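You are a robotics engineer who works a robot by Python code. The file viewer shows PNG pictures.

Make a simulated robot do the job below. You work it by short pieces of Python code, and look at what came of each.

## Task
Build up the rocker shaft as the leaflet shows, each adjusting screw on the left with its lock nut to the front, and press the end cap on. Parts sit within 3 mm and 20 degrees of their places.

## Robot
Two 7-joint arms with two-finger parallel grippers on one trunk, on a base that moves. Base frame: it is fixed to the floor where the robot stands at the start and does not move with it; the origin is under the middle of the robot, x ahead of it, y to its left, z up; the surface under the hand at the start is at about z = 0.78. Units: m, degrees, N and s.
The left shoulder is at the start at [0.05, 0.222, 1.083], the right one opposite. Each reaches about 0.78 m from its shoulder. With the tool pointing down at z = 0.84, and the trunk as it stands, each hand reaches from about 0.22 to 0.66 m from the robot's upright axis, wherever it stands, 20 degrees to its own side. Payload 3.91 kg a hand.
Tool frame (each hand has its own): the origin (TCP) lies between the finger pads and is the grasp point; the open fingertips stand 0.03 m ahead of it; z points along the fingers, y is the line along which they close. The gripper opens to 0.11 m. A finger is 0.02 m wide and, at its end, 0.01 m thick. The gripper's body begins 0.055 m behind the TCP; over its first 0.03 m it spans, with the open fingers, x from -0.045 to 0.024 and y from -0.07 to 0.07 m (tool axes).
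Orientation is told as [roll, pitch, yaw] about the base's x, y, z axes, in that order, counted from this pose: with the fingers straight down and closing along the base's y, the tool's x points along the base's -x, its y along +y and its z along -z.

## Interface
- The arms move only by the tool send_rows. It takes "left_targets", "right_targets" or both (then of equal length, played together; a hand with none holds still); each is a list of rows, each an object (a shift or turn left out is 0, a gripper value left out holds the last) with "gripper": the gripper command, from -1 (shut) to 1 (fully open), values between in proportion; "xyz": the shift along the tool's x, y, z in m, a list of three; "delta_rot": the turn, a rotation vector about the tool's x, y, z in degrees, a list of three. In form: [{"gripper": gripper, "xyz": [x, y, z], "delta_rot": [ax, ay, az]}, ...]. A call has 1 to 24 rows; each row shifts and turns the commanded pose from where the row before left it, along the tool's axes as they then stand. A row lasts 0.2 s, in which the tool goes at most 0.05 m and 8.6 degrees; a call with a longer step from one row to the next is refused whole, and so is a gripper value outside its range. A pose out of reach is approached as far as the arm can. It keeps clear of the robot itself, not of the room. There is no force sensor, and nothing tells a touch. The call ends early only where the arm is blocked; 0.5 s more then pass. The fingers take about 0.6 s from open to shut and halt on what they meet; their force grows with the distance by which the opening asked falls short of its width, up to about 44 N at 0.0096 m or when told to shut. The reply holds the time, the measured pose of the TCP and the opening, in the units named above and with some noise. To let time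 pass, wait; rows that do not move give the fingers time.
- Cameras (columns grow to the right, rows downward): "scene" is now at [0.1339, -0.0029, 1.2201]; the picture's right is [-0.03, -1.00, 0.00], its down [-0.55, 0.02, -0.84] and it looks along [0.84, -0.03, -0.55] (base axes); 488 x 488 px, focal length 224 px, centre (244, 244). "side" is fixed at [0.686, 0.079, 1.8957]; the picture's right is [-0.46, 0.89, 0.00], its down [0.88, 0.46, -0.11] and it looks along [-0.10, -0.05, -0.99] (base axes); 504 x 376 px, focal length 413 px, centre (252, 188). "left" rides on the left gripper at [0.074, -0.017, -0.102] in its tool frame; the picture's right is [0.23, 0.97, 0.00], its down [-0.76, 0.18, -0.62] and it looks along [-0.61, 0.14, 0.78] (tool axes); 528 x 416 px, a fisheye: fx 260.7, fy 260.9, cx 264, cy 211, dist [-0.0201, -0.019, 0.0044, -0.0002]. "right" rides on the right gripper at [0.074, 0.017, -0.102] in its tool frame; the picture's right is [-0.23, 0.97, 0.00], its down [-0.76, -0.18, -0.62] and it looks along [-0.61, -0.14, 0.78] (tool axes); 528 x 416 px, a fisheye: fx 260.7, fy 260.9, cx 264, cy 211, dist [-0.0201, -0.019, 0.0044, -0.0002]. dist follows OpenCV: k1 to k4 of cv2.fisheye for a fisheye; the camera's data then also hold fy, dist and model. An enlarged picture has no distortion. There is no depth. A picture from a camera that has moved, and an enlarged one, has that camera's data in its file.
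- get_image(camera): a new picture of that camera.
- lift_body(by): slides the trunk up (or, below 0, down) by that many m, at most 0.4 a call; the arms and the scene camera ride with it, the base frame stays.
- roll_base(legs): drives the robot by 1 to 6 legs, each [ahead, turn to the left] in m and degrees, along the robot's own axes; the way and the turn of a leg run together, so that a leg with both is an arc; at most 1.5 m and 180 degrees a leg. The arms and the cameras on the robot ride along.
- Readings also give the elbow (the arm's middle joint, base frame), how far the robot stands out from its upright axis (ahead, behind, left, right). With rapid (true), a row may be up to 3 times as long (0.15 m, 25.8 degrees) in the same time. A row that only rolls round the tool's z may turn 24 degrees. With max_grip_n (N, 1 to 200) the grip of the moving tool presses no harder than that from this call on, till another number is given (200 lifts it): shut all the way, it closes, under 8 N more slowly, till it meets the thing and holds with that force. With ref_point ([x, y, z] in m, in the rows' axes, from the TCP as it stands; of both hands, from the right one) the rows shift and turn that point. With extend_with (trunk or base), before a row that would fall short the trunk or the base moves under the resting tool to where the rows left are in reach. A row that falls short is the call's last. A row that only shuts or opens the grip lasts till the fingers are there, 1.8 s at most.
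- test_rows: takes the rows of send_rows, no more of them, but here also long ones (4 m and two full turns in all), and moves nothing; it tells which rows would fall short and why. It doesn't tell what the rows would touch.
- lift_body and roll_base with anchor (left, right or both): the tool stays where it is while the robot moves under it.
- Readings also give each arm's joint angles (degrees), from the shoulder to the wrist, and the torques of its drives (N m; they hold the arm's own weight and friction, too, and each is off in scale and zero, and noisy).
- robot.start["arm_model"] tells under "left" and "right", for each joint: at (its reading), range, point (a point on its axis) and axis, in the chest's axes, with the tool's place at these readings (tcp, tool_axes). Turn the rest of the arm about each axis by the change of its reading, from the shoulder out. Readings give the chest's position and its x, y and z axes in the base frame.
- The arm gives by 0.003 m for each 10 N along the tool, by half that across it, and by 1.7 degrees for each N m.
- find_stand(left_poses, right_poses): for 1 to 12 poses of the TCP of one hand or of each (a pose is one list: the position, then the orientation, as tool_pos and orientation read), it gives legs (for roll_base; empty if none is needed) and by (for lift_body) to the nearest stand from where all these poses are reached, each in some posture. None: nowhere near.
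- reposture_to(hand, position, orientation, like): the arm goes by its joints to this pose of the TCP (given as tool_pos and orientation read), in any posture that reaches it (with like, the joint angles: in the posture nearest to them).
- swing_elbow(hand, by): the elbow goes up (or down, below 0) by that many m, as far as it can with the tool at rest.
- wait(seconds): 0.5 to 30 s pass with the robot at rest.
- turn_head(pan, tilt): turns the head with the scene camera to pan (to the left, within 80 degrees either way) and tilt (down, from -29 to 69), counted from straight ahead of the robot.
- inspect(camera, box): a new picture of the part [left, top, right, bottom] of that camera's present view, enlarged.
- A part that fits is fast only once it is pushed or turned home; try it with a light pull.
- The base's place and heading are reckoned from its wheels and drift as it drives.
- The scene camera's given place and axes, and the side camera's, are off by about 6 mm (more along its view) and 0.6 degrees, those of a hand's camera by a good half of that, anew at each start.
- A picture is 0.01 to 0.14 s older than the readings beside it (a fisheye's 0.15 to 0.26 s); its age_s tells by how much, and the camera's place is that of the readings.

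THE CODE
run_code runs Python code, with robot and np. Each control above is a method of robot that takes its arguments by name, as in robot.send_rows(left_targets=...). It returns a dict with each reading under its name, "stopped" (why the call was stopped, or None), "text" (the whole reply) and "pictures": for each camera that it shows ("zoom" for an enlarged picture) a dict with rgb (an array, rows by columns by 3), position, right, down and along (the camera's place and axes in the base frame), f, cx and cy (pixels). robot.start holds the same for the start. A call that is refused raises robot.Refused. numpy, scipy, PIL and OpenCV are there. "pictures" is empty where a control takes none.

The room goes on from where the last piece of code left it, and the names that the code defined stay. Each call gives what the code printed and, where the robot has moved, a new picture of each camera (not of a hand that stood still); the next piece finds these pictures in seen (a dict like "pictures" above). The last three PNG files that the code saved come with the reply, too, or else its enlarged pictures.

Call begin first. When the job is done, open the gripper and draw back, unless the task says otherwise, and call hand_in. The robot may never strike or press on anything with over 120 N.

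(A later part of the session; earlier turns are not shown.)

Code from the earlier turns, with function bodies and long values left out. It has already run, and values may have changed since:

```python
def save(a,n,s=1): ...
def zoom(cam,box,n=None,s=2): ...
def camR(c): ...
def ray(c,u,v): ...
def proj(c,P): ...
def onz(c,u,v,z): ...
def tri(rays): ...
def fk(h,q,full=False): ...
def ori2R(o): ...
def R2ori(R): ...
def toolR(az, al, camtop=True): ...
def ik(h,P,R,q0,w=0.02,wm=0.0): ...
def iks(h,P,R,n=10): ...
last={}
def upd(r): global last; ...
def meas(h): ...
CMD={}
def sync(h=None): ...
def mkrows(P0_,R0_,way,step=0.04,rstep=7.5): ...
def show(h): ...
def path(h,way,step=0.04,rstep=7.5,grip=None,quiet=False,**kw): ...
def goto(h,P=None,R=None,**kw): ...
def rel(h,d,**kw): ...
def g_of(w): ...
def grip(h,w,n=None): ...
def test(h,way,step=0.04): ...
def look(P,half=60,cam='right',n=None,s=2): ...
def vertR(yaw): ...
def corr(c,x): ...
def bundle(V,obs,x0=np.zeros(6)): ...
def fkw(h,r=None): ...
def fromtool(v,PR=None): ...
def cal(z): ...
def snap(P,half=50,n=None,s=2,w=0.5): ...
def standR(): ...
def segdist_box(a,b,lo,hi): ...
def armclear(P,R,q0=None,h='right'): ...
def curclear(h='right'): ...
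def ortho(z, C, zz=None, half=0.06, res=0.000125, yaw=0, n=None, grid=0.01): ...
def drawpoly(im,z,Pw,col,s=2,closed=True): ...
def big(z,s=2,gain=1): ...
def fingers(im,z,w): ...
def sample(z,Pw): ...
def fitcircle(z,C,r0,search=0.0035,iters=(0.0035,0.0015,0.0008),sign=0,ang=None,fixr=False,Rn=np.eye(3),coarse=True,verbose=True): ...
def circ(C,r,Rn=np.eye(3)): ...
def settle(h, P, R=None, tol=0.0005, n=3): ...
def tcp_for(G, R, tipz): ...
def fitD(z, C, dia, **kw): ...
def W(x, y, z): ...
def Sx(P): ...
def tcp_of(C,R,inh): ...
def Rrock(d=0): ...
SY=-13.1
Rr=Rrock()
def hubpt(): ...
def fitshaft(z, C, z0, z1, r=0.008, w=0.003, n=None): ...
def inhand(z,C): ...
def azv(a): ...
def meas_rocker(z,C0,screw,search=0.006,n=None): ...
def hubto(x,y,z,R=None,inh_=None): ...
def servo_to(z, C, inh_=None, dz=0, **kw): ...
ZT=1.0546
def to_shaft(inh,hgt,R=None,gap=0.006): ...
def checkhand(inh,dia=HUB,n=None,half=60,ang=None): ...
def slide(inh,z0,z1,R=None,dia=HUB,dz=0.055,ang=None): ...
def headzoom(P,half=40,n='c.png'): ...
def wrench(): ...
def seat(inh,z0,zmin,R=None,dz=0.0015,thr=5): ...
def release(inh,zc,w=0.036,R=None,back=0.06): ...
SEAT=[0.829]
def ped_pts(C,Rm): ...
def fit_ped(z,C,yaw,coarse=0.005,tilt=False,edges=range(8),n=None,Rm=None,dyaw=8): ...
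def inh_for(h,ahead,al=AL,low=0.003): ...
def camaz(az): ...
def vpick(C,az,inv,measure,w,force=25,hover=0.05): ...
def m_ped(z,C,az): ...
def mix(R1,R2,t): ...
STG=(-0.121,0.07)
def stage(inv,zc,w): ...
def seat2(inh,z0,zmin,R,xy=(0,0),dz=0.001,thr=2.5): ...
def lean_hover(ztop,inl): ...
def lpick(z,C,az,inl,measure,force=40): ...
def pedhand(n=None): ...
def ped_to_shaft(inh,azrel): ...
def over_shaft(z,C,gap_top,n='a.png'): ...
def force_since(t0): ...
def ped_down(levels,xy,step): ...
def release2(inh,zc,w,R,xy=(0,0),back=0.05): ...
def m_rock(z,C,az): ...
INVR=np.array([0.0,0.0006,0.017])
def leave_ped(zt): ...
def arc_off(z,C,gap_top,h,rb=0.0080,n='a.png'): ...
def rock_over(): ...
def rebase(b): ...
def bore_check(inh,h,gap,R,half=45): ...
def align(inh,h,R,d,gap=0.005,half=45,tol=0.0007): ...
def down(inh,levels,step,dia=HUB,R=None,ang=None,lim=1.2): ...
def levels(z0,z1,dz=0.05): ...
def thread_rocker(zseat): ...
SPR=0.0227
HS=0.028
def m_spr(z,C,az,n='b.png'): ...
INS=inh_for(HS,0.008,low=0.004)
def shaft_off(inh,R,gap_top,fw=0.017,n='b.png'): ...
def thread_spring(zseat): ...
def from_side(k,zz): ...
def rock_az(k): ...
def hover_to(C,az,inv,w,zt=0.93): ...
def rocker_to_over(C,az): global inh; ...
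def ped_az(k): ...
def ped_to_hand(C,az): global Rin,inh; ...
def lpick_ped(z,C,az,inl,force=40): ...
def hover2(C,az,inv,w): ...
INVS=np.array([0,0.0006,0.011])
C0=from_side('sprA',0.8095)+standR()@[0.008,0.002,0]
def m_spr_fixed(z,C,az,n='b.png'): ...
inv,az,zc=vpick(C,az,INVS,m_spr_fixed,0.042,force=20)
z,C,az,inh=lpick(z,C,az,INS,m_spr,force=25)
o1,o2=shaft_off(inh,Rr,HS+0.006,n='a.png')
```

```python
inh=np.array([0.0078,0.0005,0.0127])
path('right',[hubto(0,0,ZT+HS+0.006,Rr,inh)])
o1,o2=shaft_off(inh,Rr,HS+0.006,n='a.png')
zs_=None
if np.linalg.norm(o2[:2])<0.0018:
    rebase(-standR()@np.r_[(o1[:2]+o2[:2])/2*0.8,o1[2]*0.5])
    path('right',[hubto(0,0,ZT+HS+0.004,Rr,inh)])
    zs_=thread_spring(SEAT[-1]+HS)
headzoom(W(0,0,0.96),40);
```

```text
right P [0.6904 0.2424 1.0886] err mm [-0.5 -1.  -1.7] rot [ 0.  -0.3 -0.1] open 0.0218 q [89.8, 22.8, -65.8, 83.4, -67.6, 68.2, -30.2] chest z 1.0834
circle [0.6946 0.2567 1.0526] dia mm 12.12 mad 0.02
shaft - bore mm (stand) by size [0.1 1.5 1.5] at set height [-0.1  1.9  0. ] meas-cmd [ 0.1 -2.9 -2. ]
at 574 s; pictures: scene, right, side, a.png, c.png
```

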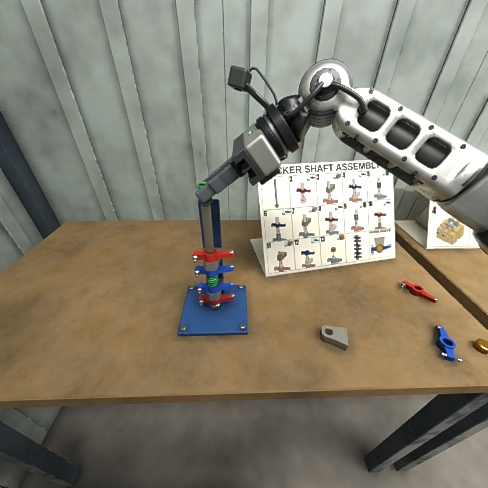

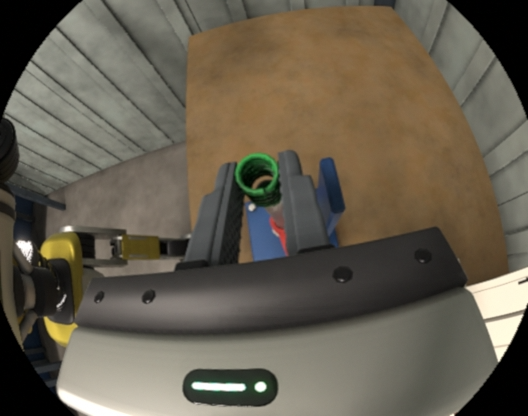

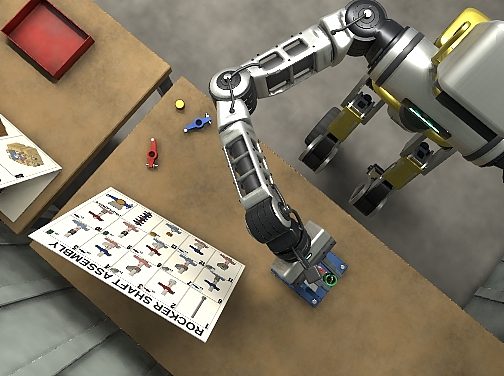

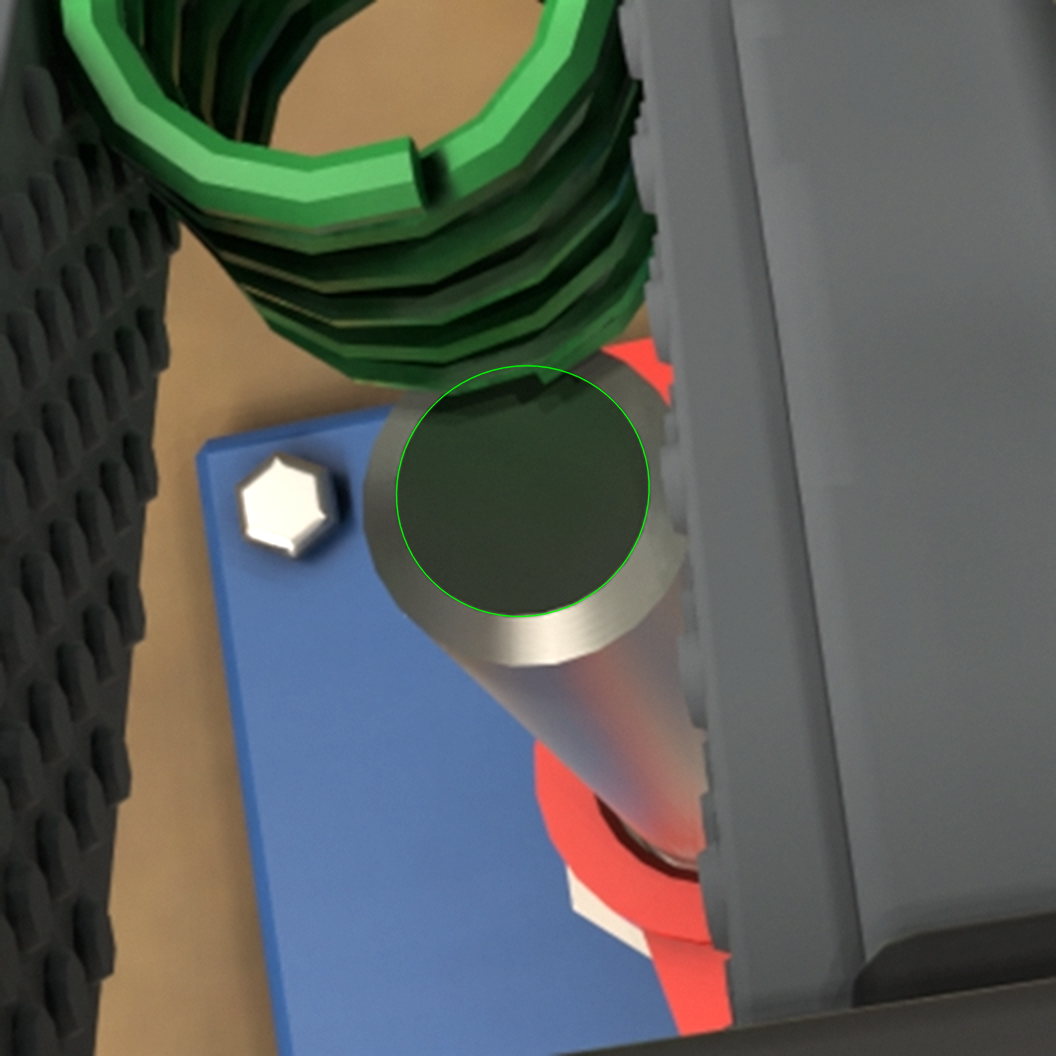

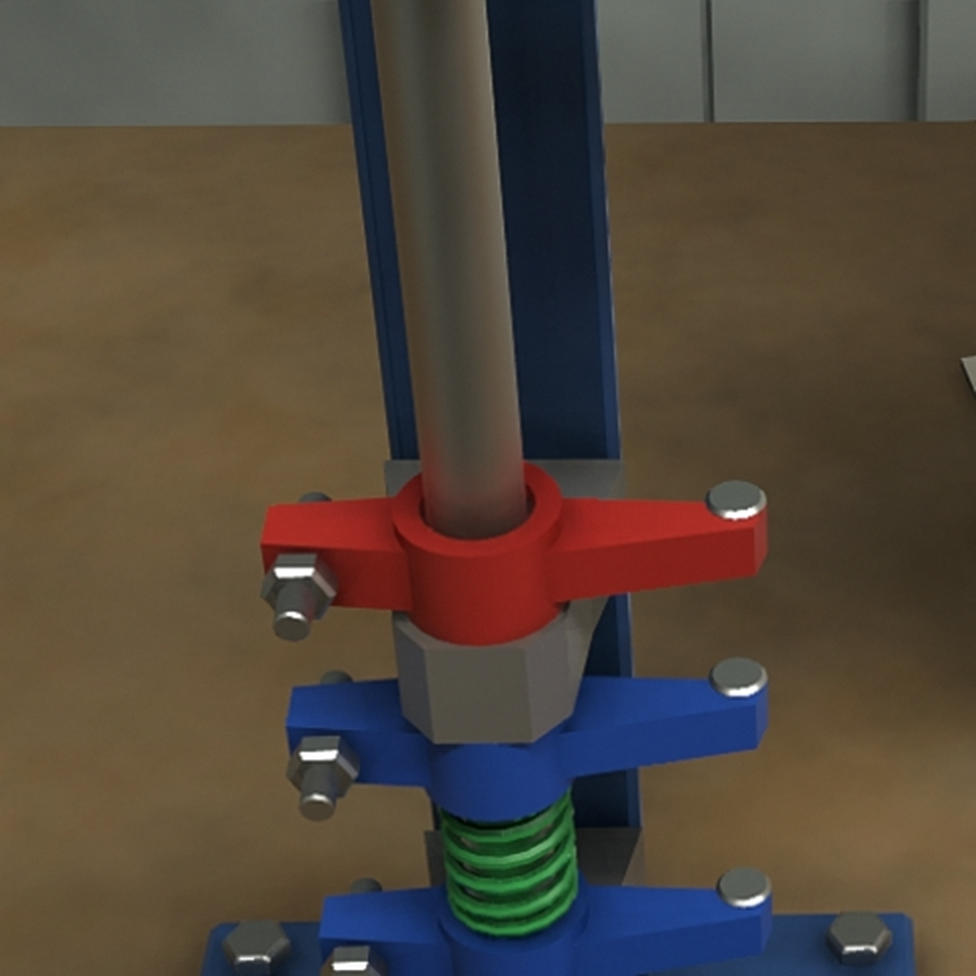

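```python
rebase(-standR()@np.array([0,0.0007,0.0012]))
path('right',[hubto(0,0,ZT+HS+0.004,Rr,inh)])
d=bore_check(inh,HS,0.004,Rr,35)
headzoom(W(0,0,1.06),25);
```

```text
right P [0.6909 0.2416 1.0894] err mm [-0.  -1.8  1.1] rot [-0.  -0.2 -0. ] open 0.0218 q [89.8, 22.7, -65.7, 83.3, -67.7, 68.3, -30.2] chest z 1.0834
shaft - bore mm [-0.2 -0. ]
at 575 s; pictures: scene, side, a.png, c.png
```

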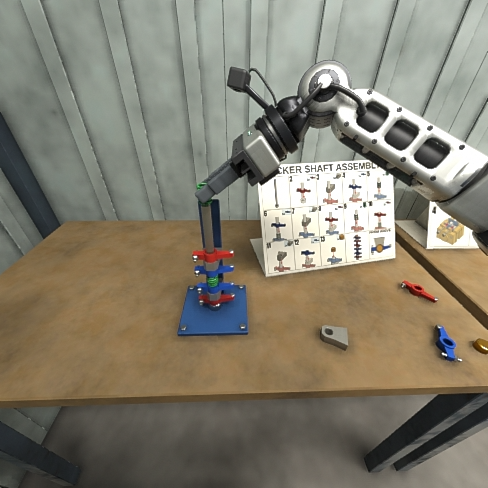

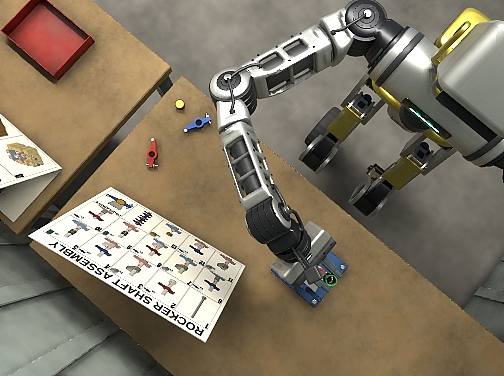

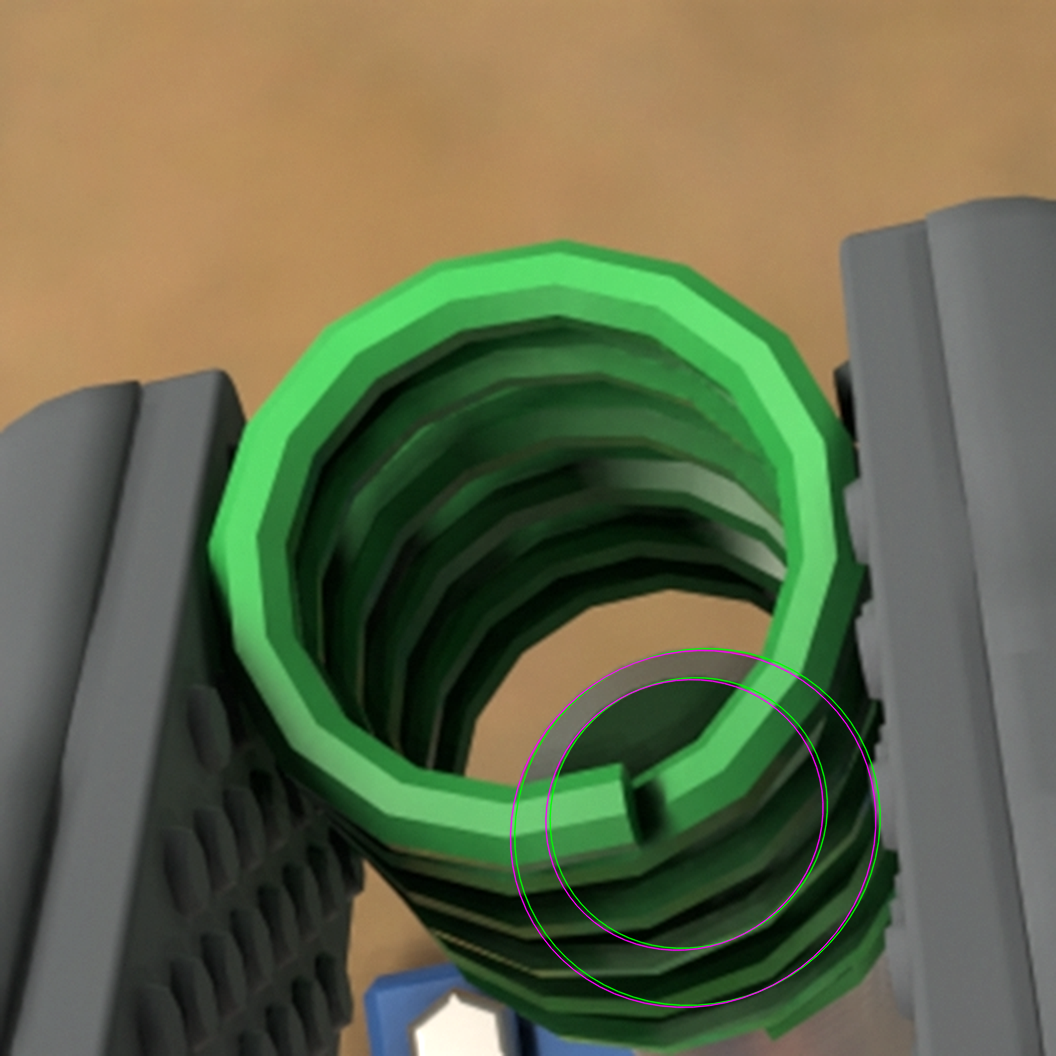

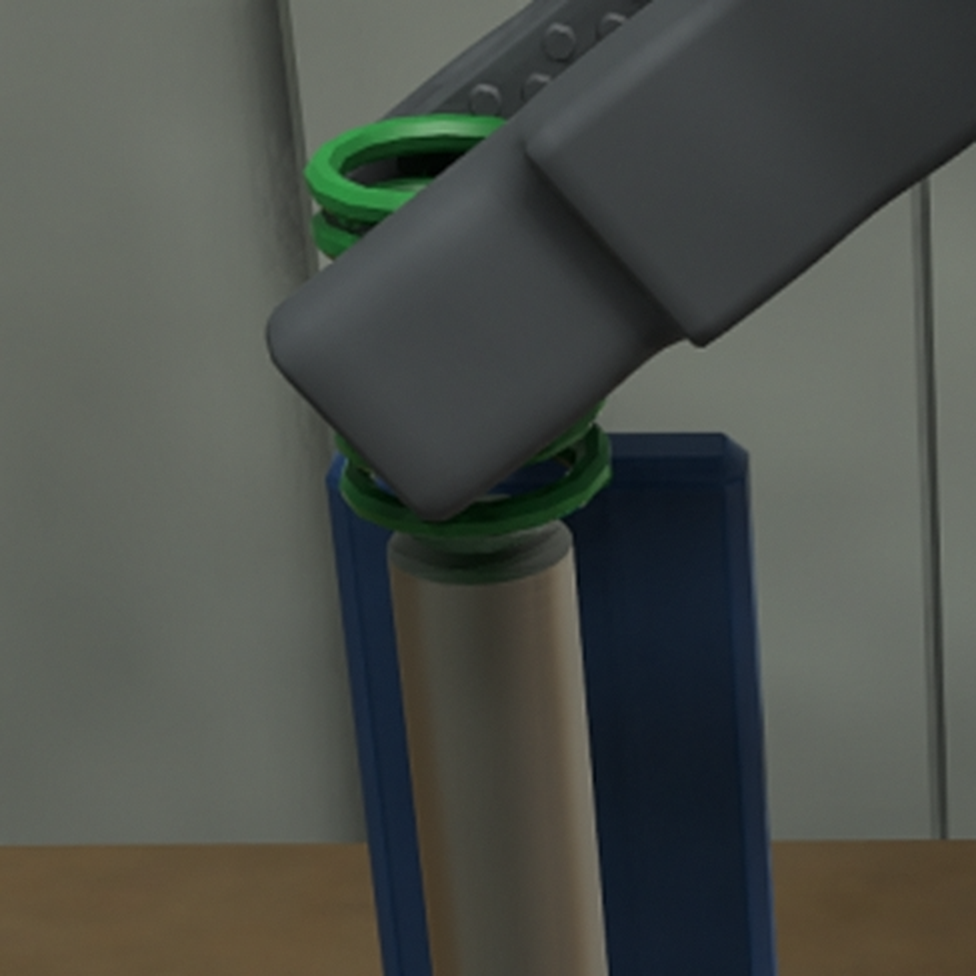

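```python
zs_=thread_spring(SEAT[-1]+HS)
headzoom(W(0,0,0.96),40);
```

```text
z 1.0826 shift [-0.1 -0.4 -0.1] dia 22.3 dF [ 0.5 -0.5 -0.4] meas-cmd [-0.  -0.5  1.7]
z 1.0786 shift [-0.1 -0.5 -0.1] dia 22.4 dF [-0.  -2.2  0.4] meas-cmd [ 1.1 -1.1  1.4]
z 1.0716 shift [-0.1 -0.5 -0.1] dia 22.4 dF [2.6 2.3 1.2] meas-cmd [ 0.4 -1.4  0.2]
z 1.0596 shift [-0.2  0.1 -0.3] dia 23.1 dF [-0.  -0.2 -0.4] meas-cmd [0.1 0.4 1.1]
z 1.0466 shift [-0.5  0.7 -0.7] dia 22.7 dF [-1.9  0.8 -1.4] meas-cmd [ 1.5 -2.9  0.3]
z 1.0181 shift [0.4 0.1 0.6] dia 22.2 dF [-0.4  2.   1.4] meas-cmd [ 2.  -1.9  1.1]
z 0.9895 shift [1.3 0.3 1.7] dia 22.5 dF [ 2.3 -2.  -0.8] meas-cmd [-0.  -2.3 -0.1]
CHECK
at 586 s; pictures: scene, right, side, b.png, c.png
```

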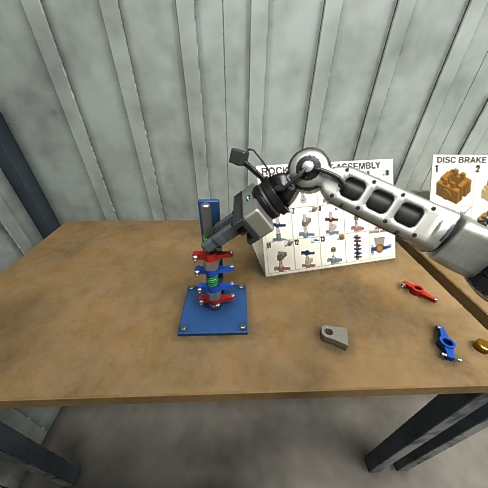

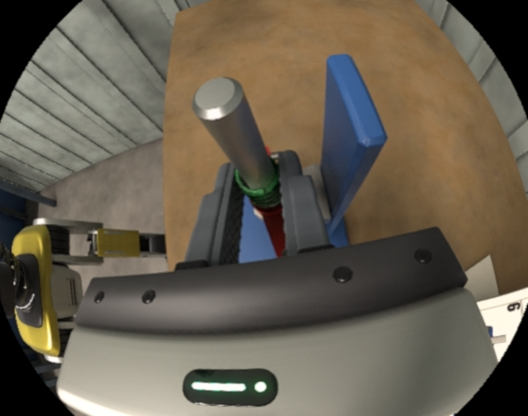

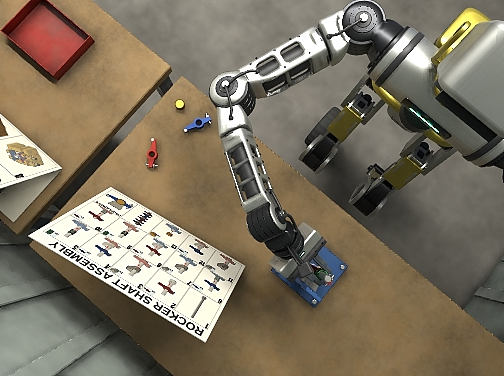

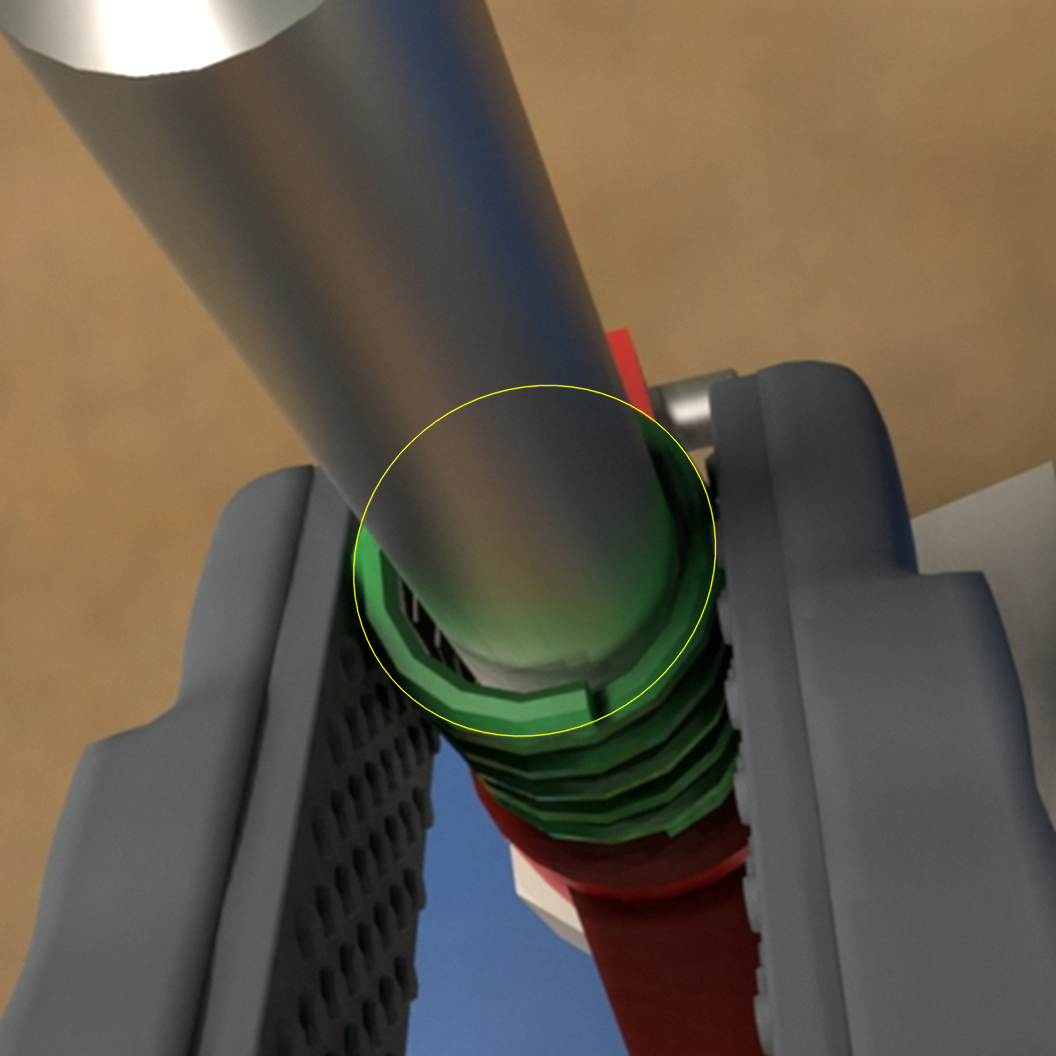

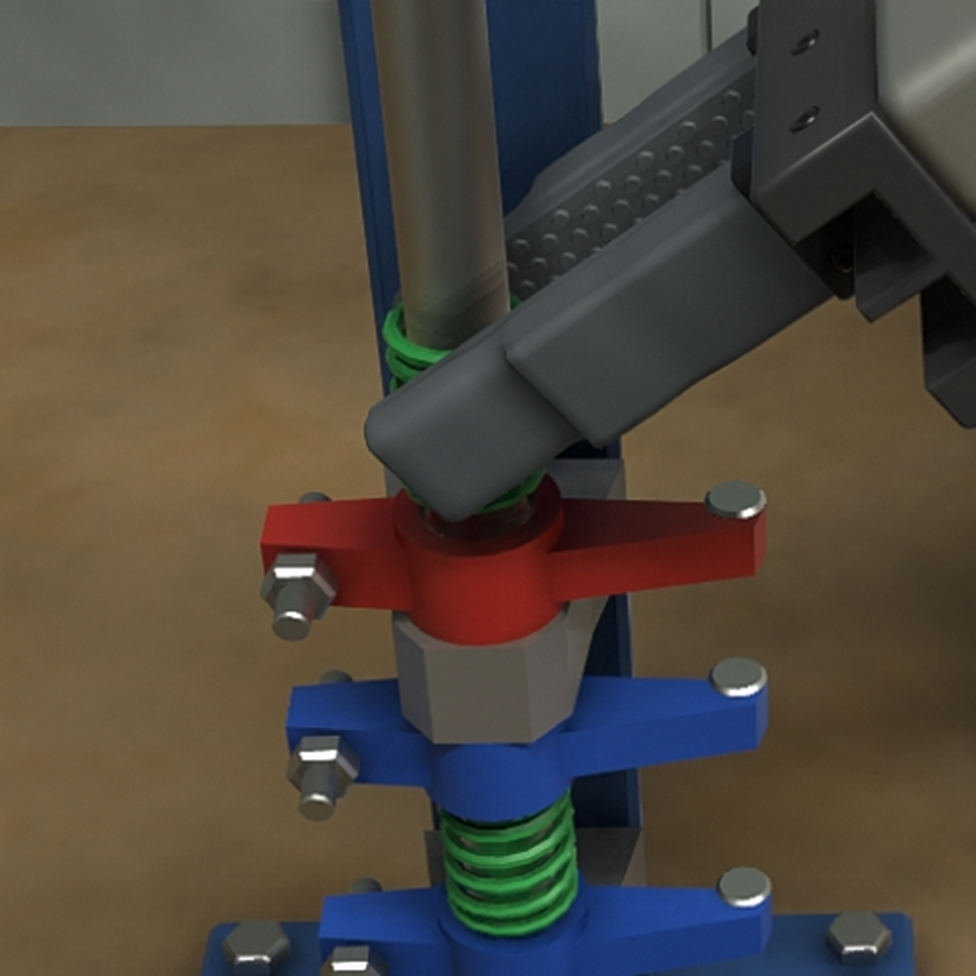

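```python
zs_=seat2(inh,0.9895,0.9785,Rr,thr=3.5)
release2(inh,zs_+0.002,0.036,Rr,back=0.06);SEAT.append(0.9865)
headzoom(W(0,0,0.96),40);
path('right',[hubto(-0.02,-0.13,1.02)],step=0.03)
upd(robot.swing_elbow(hand='right',by=0.06))
C0=from_side('red2',0.7995)+standR()@[0.008,0.001,0];az=rock_az('red2')
hover_to(C0,az,INVR,0.055,zt=1.02)
z=snap(C0,75);C,az=meas_rocker(z,C0,az,search=0.009,n='a.png')
```

```text
seat [(0.9885, -0.1), (0.9875, -0.2), (0.9865, -0.2), (0.9855, -0.4), (0.9845, 0.2), (0.9835, 1.1), (0.9825, 3.1), (0.9815, 5.0)]
opening 0.0357
right P [0.6769 0.1856 1.0178] err mm [-0.4  0.6  2.6] rot [-0.1 -0.2 -0.1] open 0.0357 q [79.6, 33.5, -65.4, 91.1, -68.2, 66.0, -37.8] chest z 1.0834
right P [0.6417 0.1202 1.034 ] err mm [-0.  -0.4  3. ] rot [ 0.1 -0.3 -0.1] open 0.0357 q [80.2, 45.7, -62.7, 96.9, -61.0, 70.5, -41.5] chest z 1.0783
every row is in reach
right P [ 0.6225 -0.256   0.8867] err mm [-3.  -1.7  0.2] rot [ 0.3 -0.3 -0.3] open 0.055 q [100.8, 52.6, -111.9, 57.4, -77.0, 82.2, -28.8] chest z 1.0818
circle [ 0.6241 -0.2557  0.7995] dia mm 27.04 mad 0.03
hub [ 0.0479 -0.516   0.8005] screw dir (stand) 31.5 pad dist 40.9 dia 8.5 in hand mm [ 1.1  1.6 87.4]
at 602 s; pictures: scene, right, side, c.png, a.png
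```

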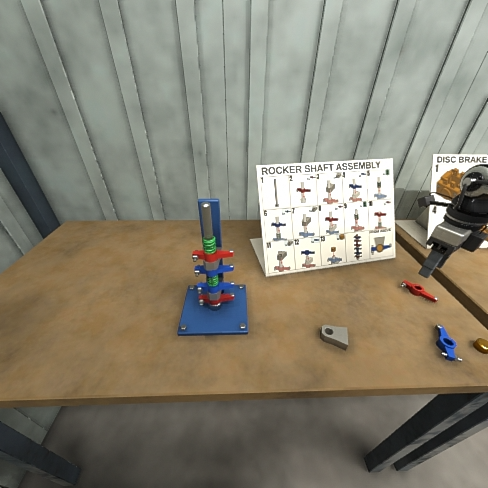

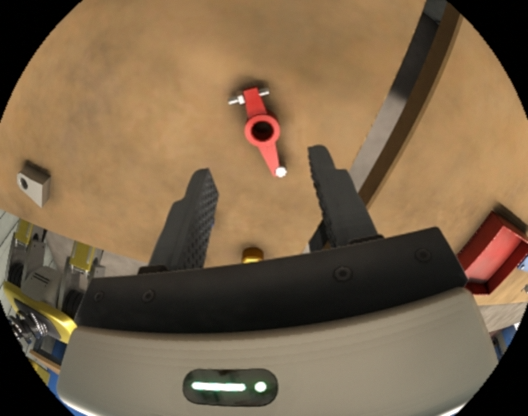

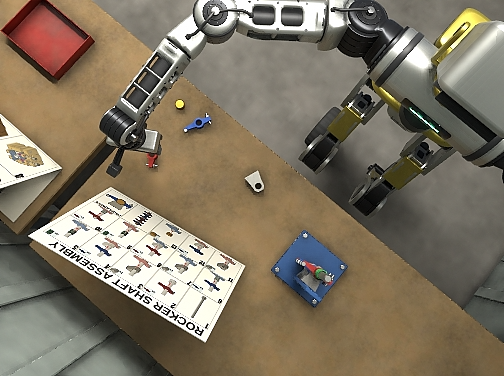

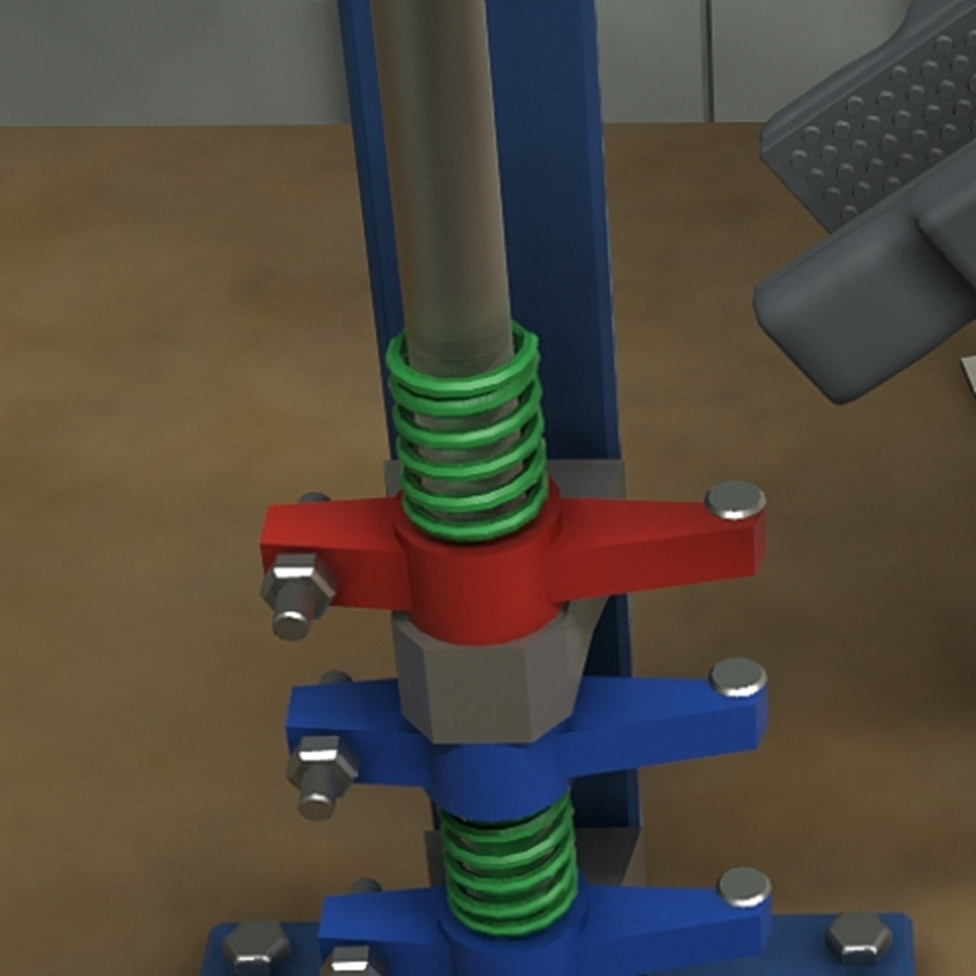

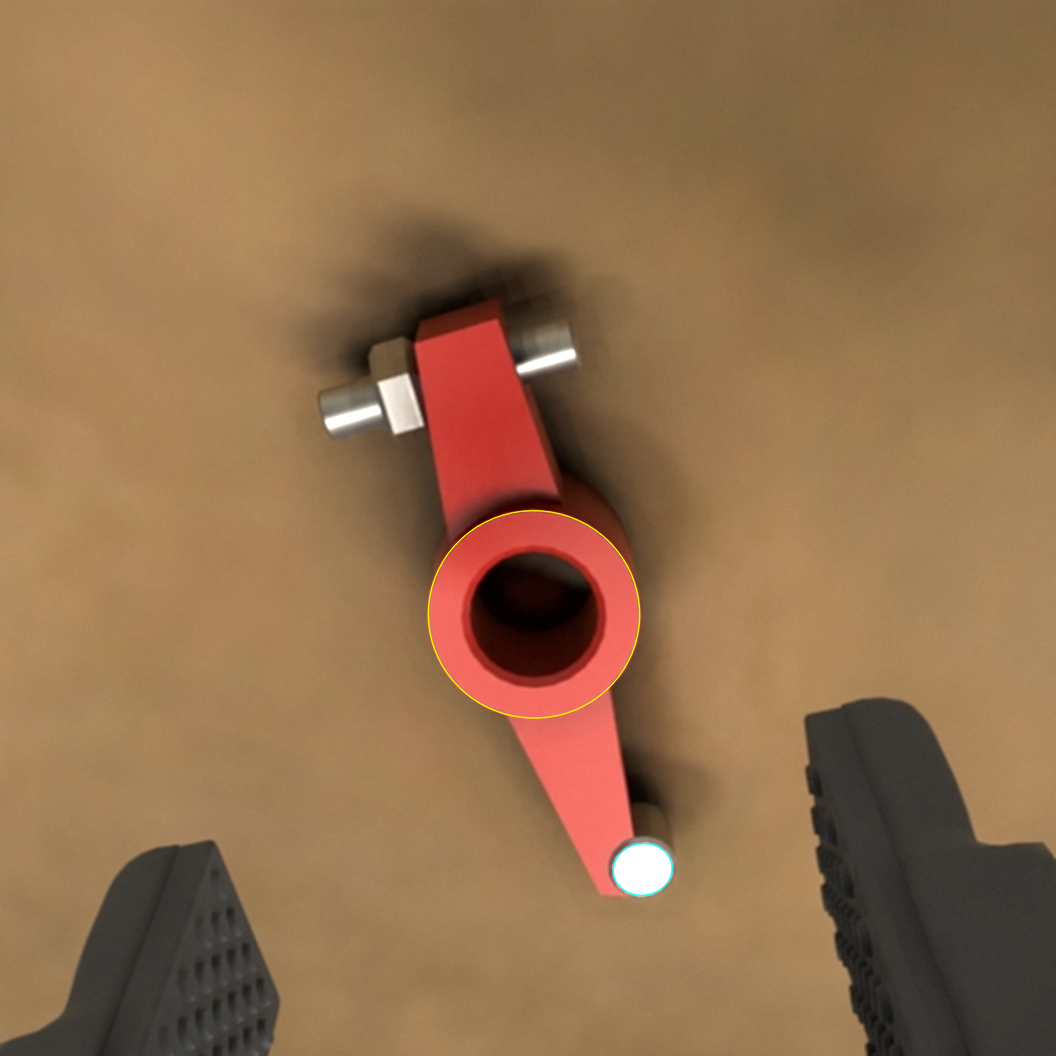

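```python
import inspect as _i
d=rocker_to_over(C,az)
print(d)
```

```text
right P [ 0.623  -0.2556  0.8682] err mm [-1.3 -0.5  0.7] rot [ 0.1 -0.3 -0.2] open 0.0456 q [98.5, 52.5, -111.9, 57.3, -77.3, 79.9, -29.1] chest z 1.0818
circle [ 0.6252 -0.2562  0.8005] dia mm 26.82 mad 0.03
hub [ 0.0485 -0.5163  0.8   ] screw dir (stand) 31.4 pad dist 41.0 dia 8.5 in hand mm [ 1.1  1.3 68.2]
circle [ 0.6246 -0.2554  0.8   ] dia mm 27.09 mad 0.03
hub [ 0.0485 -0.5155  0.801 ] screw dir (stand) 31.4 pad dist 41.0 dia 8.5 in hand mm [ 0.1  0.1 39.7]
right P [ 0.6267 -0.2556  0.8159] err mm [ 0.7 -0.8  0.2] rot [-0.  -0.3  0. ] open 0.0456 q [93.2, 49.9, -115.0, 53.7, -74.4, 73.0, -30.9] chest z 1.0814
opening 0.0265
circle [ 0.6255 -0.2572  0.801 ] dia mm 26.63 mad 0.03
hub [ 0.0485 -0.5174  0.7998] screw dir (stand) 31.5 pad dist 40.9 dia 8.5 in hand mm [-1.7  0.6 16.6]
circle [ 0.6231 -0.2575  0.831 ] dia mm 26.96 mad 0.04
hub [ 0.0471 -0.518   0.8313] screw dir (stand) 31.5 pad dist 40.9 dia 8.5 in hand mm [-1.8  0.5 16.8]
slip mm [-0.  -0.1  0.1] picked at z 0.7990377238939866
right P [0.5913 0.3556 0.8232] err mm [-1.4  0.4  1.4] rot [ 0.3 -0.2 -0.1] open 0.0264 q [93.3, -11.6, -107.1, 80.1, -83.6, 72.9, -0.2] chest z 1.0841
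seat [(0.801, 1.4), (0.8, 1.4), (0.799, 1.3), (0.798, 4.3)]
opening 0.0463
right P [0.5894 0.3377 0.8415] err mm [ 0.7 -0.5  1. ] rot [-0.2 -0.5  0.2] open 0.0463 q [77.9, 21.8, -100.8, 106.5, -100.5, 27.1, -6.8] chest z 1.0837
circle [0.5927 0.3511 0.7995] dia mm 26.75 mad 0.04
hub [-0.1207  0.068   0.7986] screw dir (stand) 90.2 pad dist 41.2 dia 8.3 in hand mm [-24.7  -0.3  37.6]
circle [0.5922 0.3508 0.7986] dia mm 27.14 mad 0.03
hub [-0.1208  0.0669  0.7998] screw dir (stand) 90.2 pad dist 41.2 dia 8.4 in hand mm [-3.3  1.8 20.8]
opening 0.026
circle [0.5915 0.3517 0.7998] dia mm 26.84 mad 0.05
hub [-0.1219  0.0682  0.7995] screw dir (stand) 90.5 pad dist 41.3 dia 8.4 in hand mm [ 0.6  0.6 20.8]
circle [0.5941 0.3512 0.8398] dia mm 26.78 mad 0.04
hub [-0.1193  0.0684  0.8392] screw dir (stand) 90.6 pad dist 41.4 dia 8.4 in hand mm [ 0.5  0.6 21. ]
slip mm [-0.1 -0.1  0.3]
right P [0.6893 0.2415 1.1116] err mm [-1.1  0.1  1.4] rot [-0.  -0.2  0.2] open 0.026 q [99.3, 24.3, -75.6, 81.5, -56.8, 64.3, -33.2] chest z 1.0807
right P [0.6912 0.2412 1.0924] err mm [ 0.8 -0.2  2.2] rot [-0.  -0.1  0.1] open 0.026 q [97.3, 24.9, -76.4, 83.0, -58.0, 62.4, -33.7] chest z 1.0807
circle [0.6953 0.2574 1.0799] dia mm 26.91 mad 0.04
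shift in hand [ 0.   0.  -0.1]
shaft - bore mm [ 0.2 -1.6]
[ 0.0002 -0.0016  0.    ]
at 634 s; pictures: scene, right, side, b.png, a.png, c.png
```

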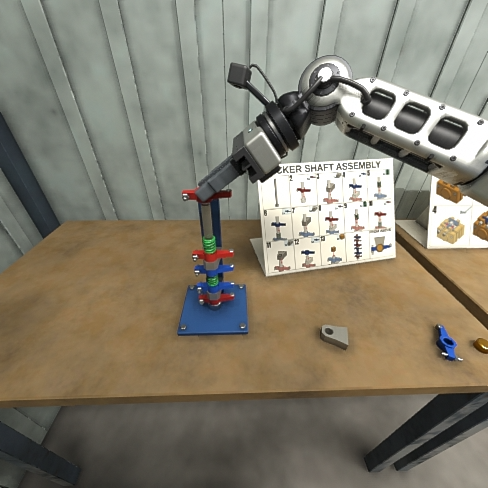

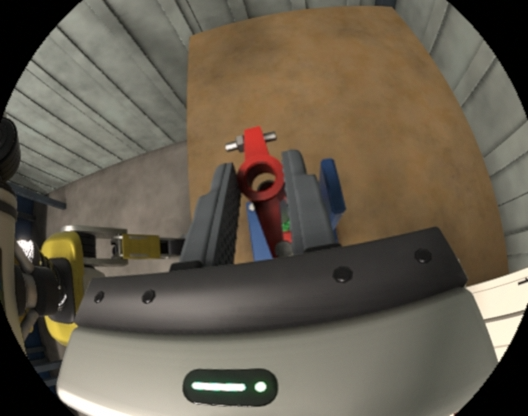

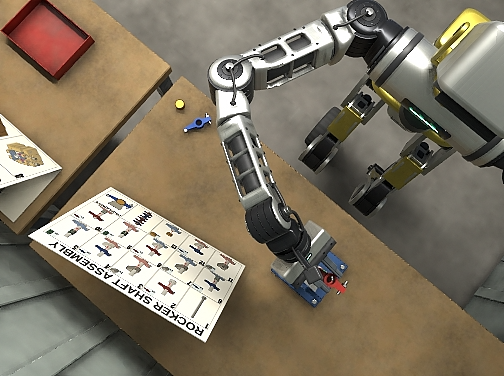

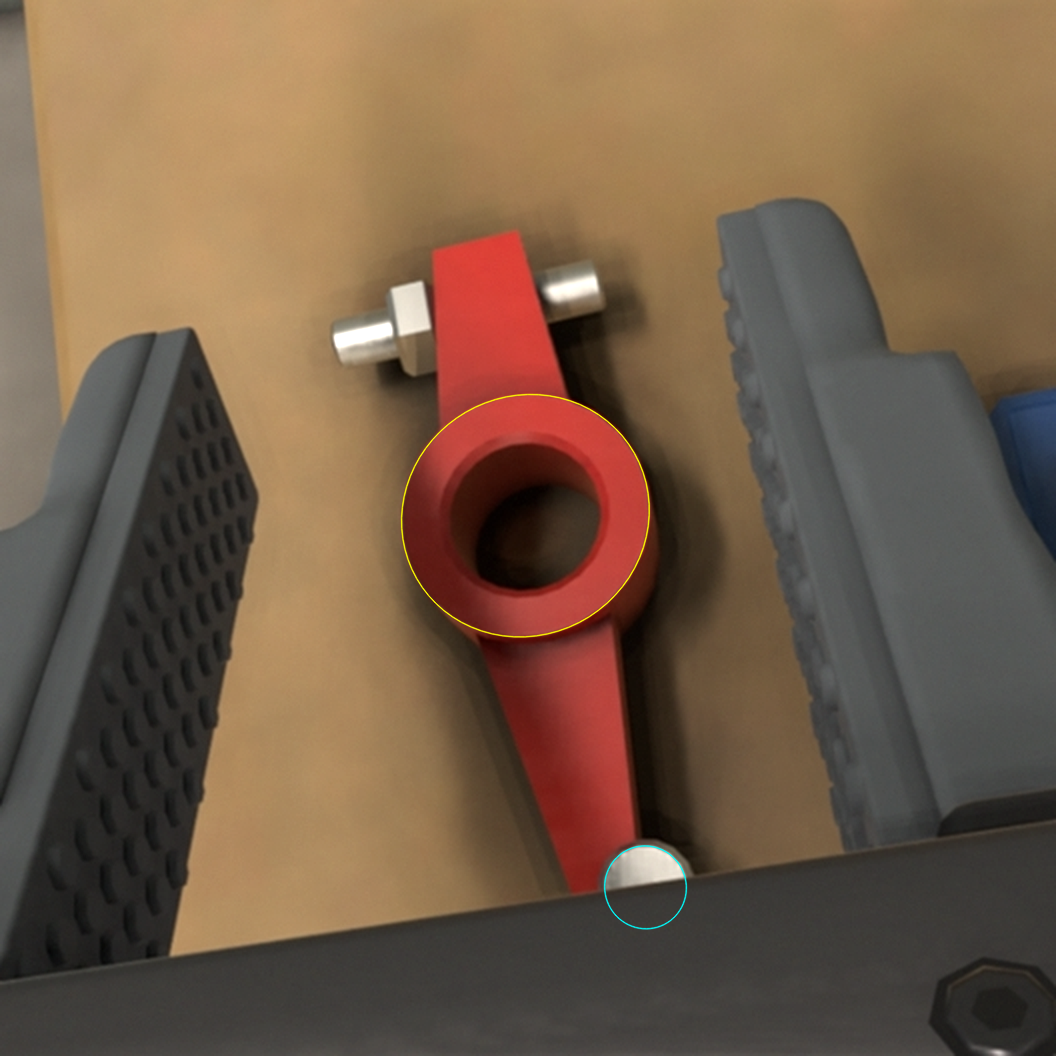

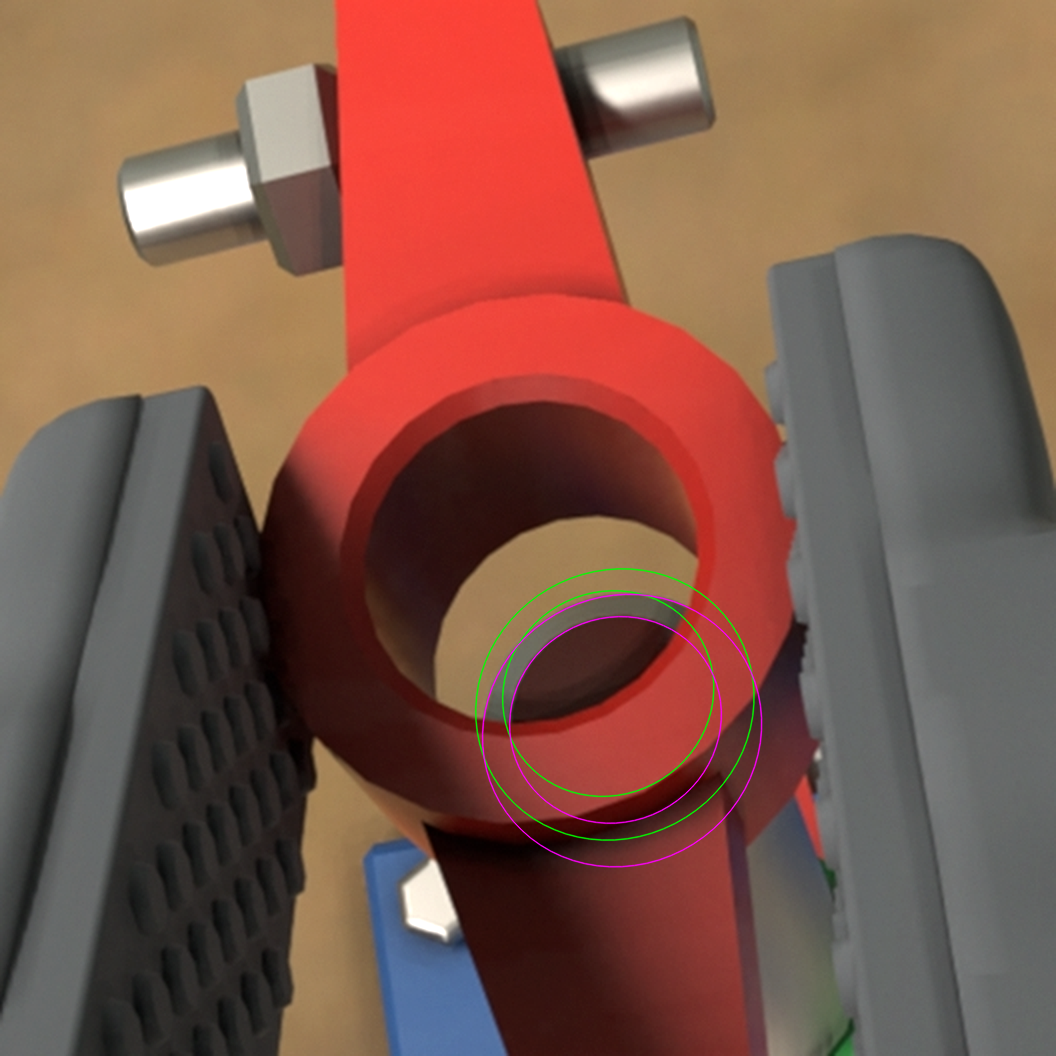

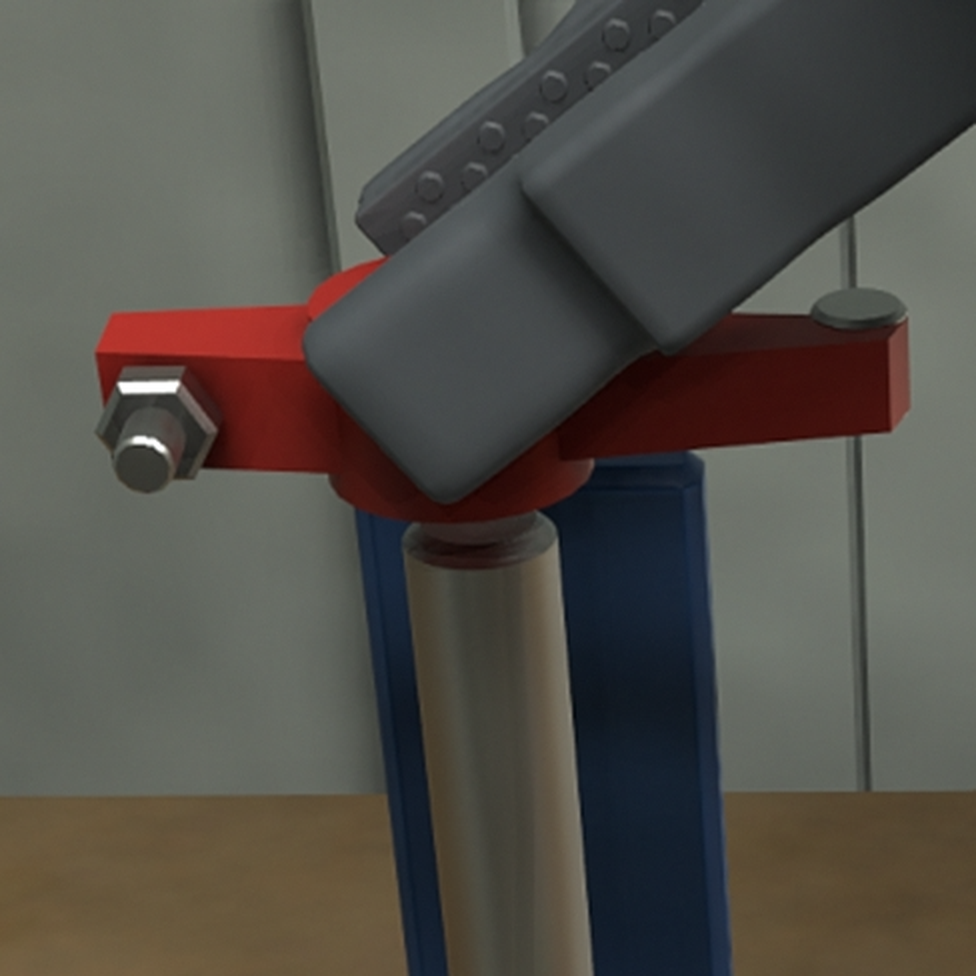

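```python
zs_=None
if align(inh,0.018,Rr,d,tol=0.0008): zs_=thread_rocker(SEAT[-1]+0.018)
print(zs_)
headzoom(W(0,0,1.0),45)
```

```text
shaft - bore mm [0.  0.8]
shaft - bore mm [-0.2 -0. ]
z 1.0726 shift [ 0. -0.  0.] dia 26.9 dF [ 0.6  0.4 -1.1] meas-cmd [ 1.5 -1.3  1. ]
z 1.0686 shift [ 0. -0.  0.] dia 26.9 dF [0.1 2.4 1.7] meas-cmd [ 0.5 -1.   0.6]
z 1.0626 shift [ 0. -0.  0.] dia 26.9 dF [ 0.  -0.2  0.3] meas-cmd [ 1.4 -1.6  0.5]
z 1.0496 shift [ 0. -0.  0.] dia 26.9 dF [-0.5 -0.1  0.1] meas-cmd [ 1.2 -1.4  0.3]
z 1.0095 shift [ 0. -0.  0.] dia 26.9 dF [4.7 4.6 2.6] meas-cmd [ 1.  -0.9  3.9]
seat [(1.0085, -1.4), (1.0075, -0.2), (1.0065, -0.8), (1.0055, -1.1), (1.0045, -0.1), (1.0035, -0.9), (1.0025, 0.4), (1.0015, 1.9), (1.0005, 6.3)]
1.0005000000000008
at 652 s; pictures: scene, right, side, a.png, b.png, c.png
```

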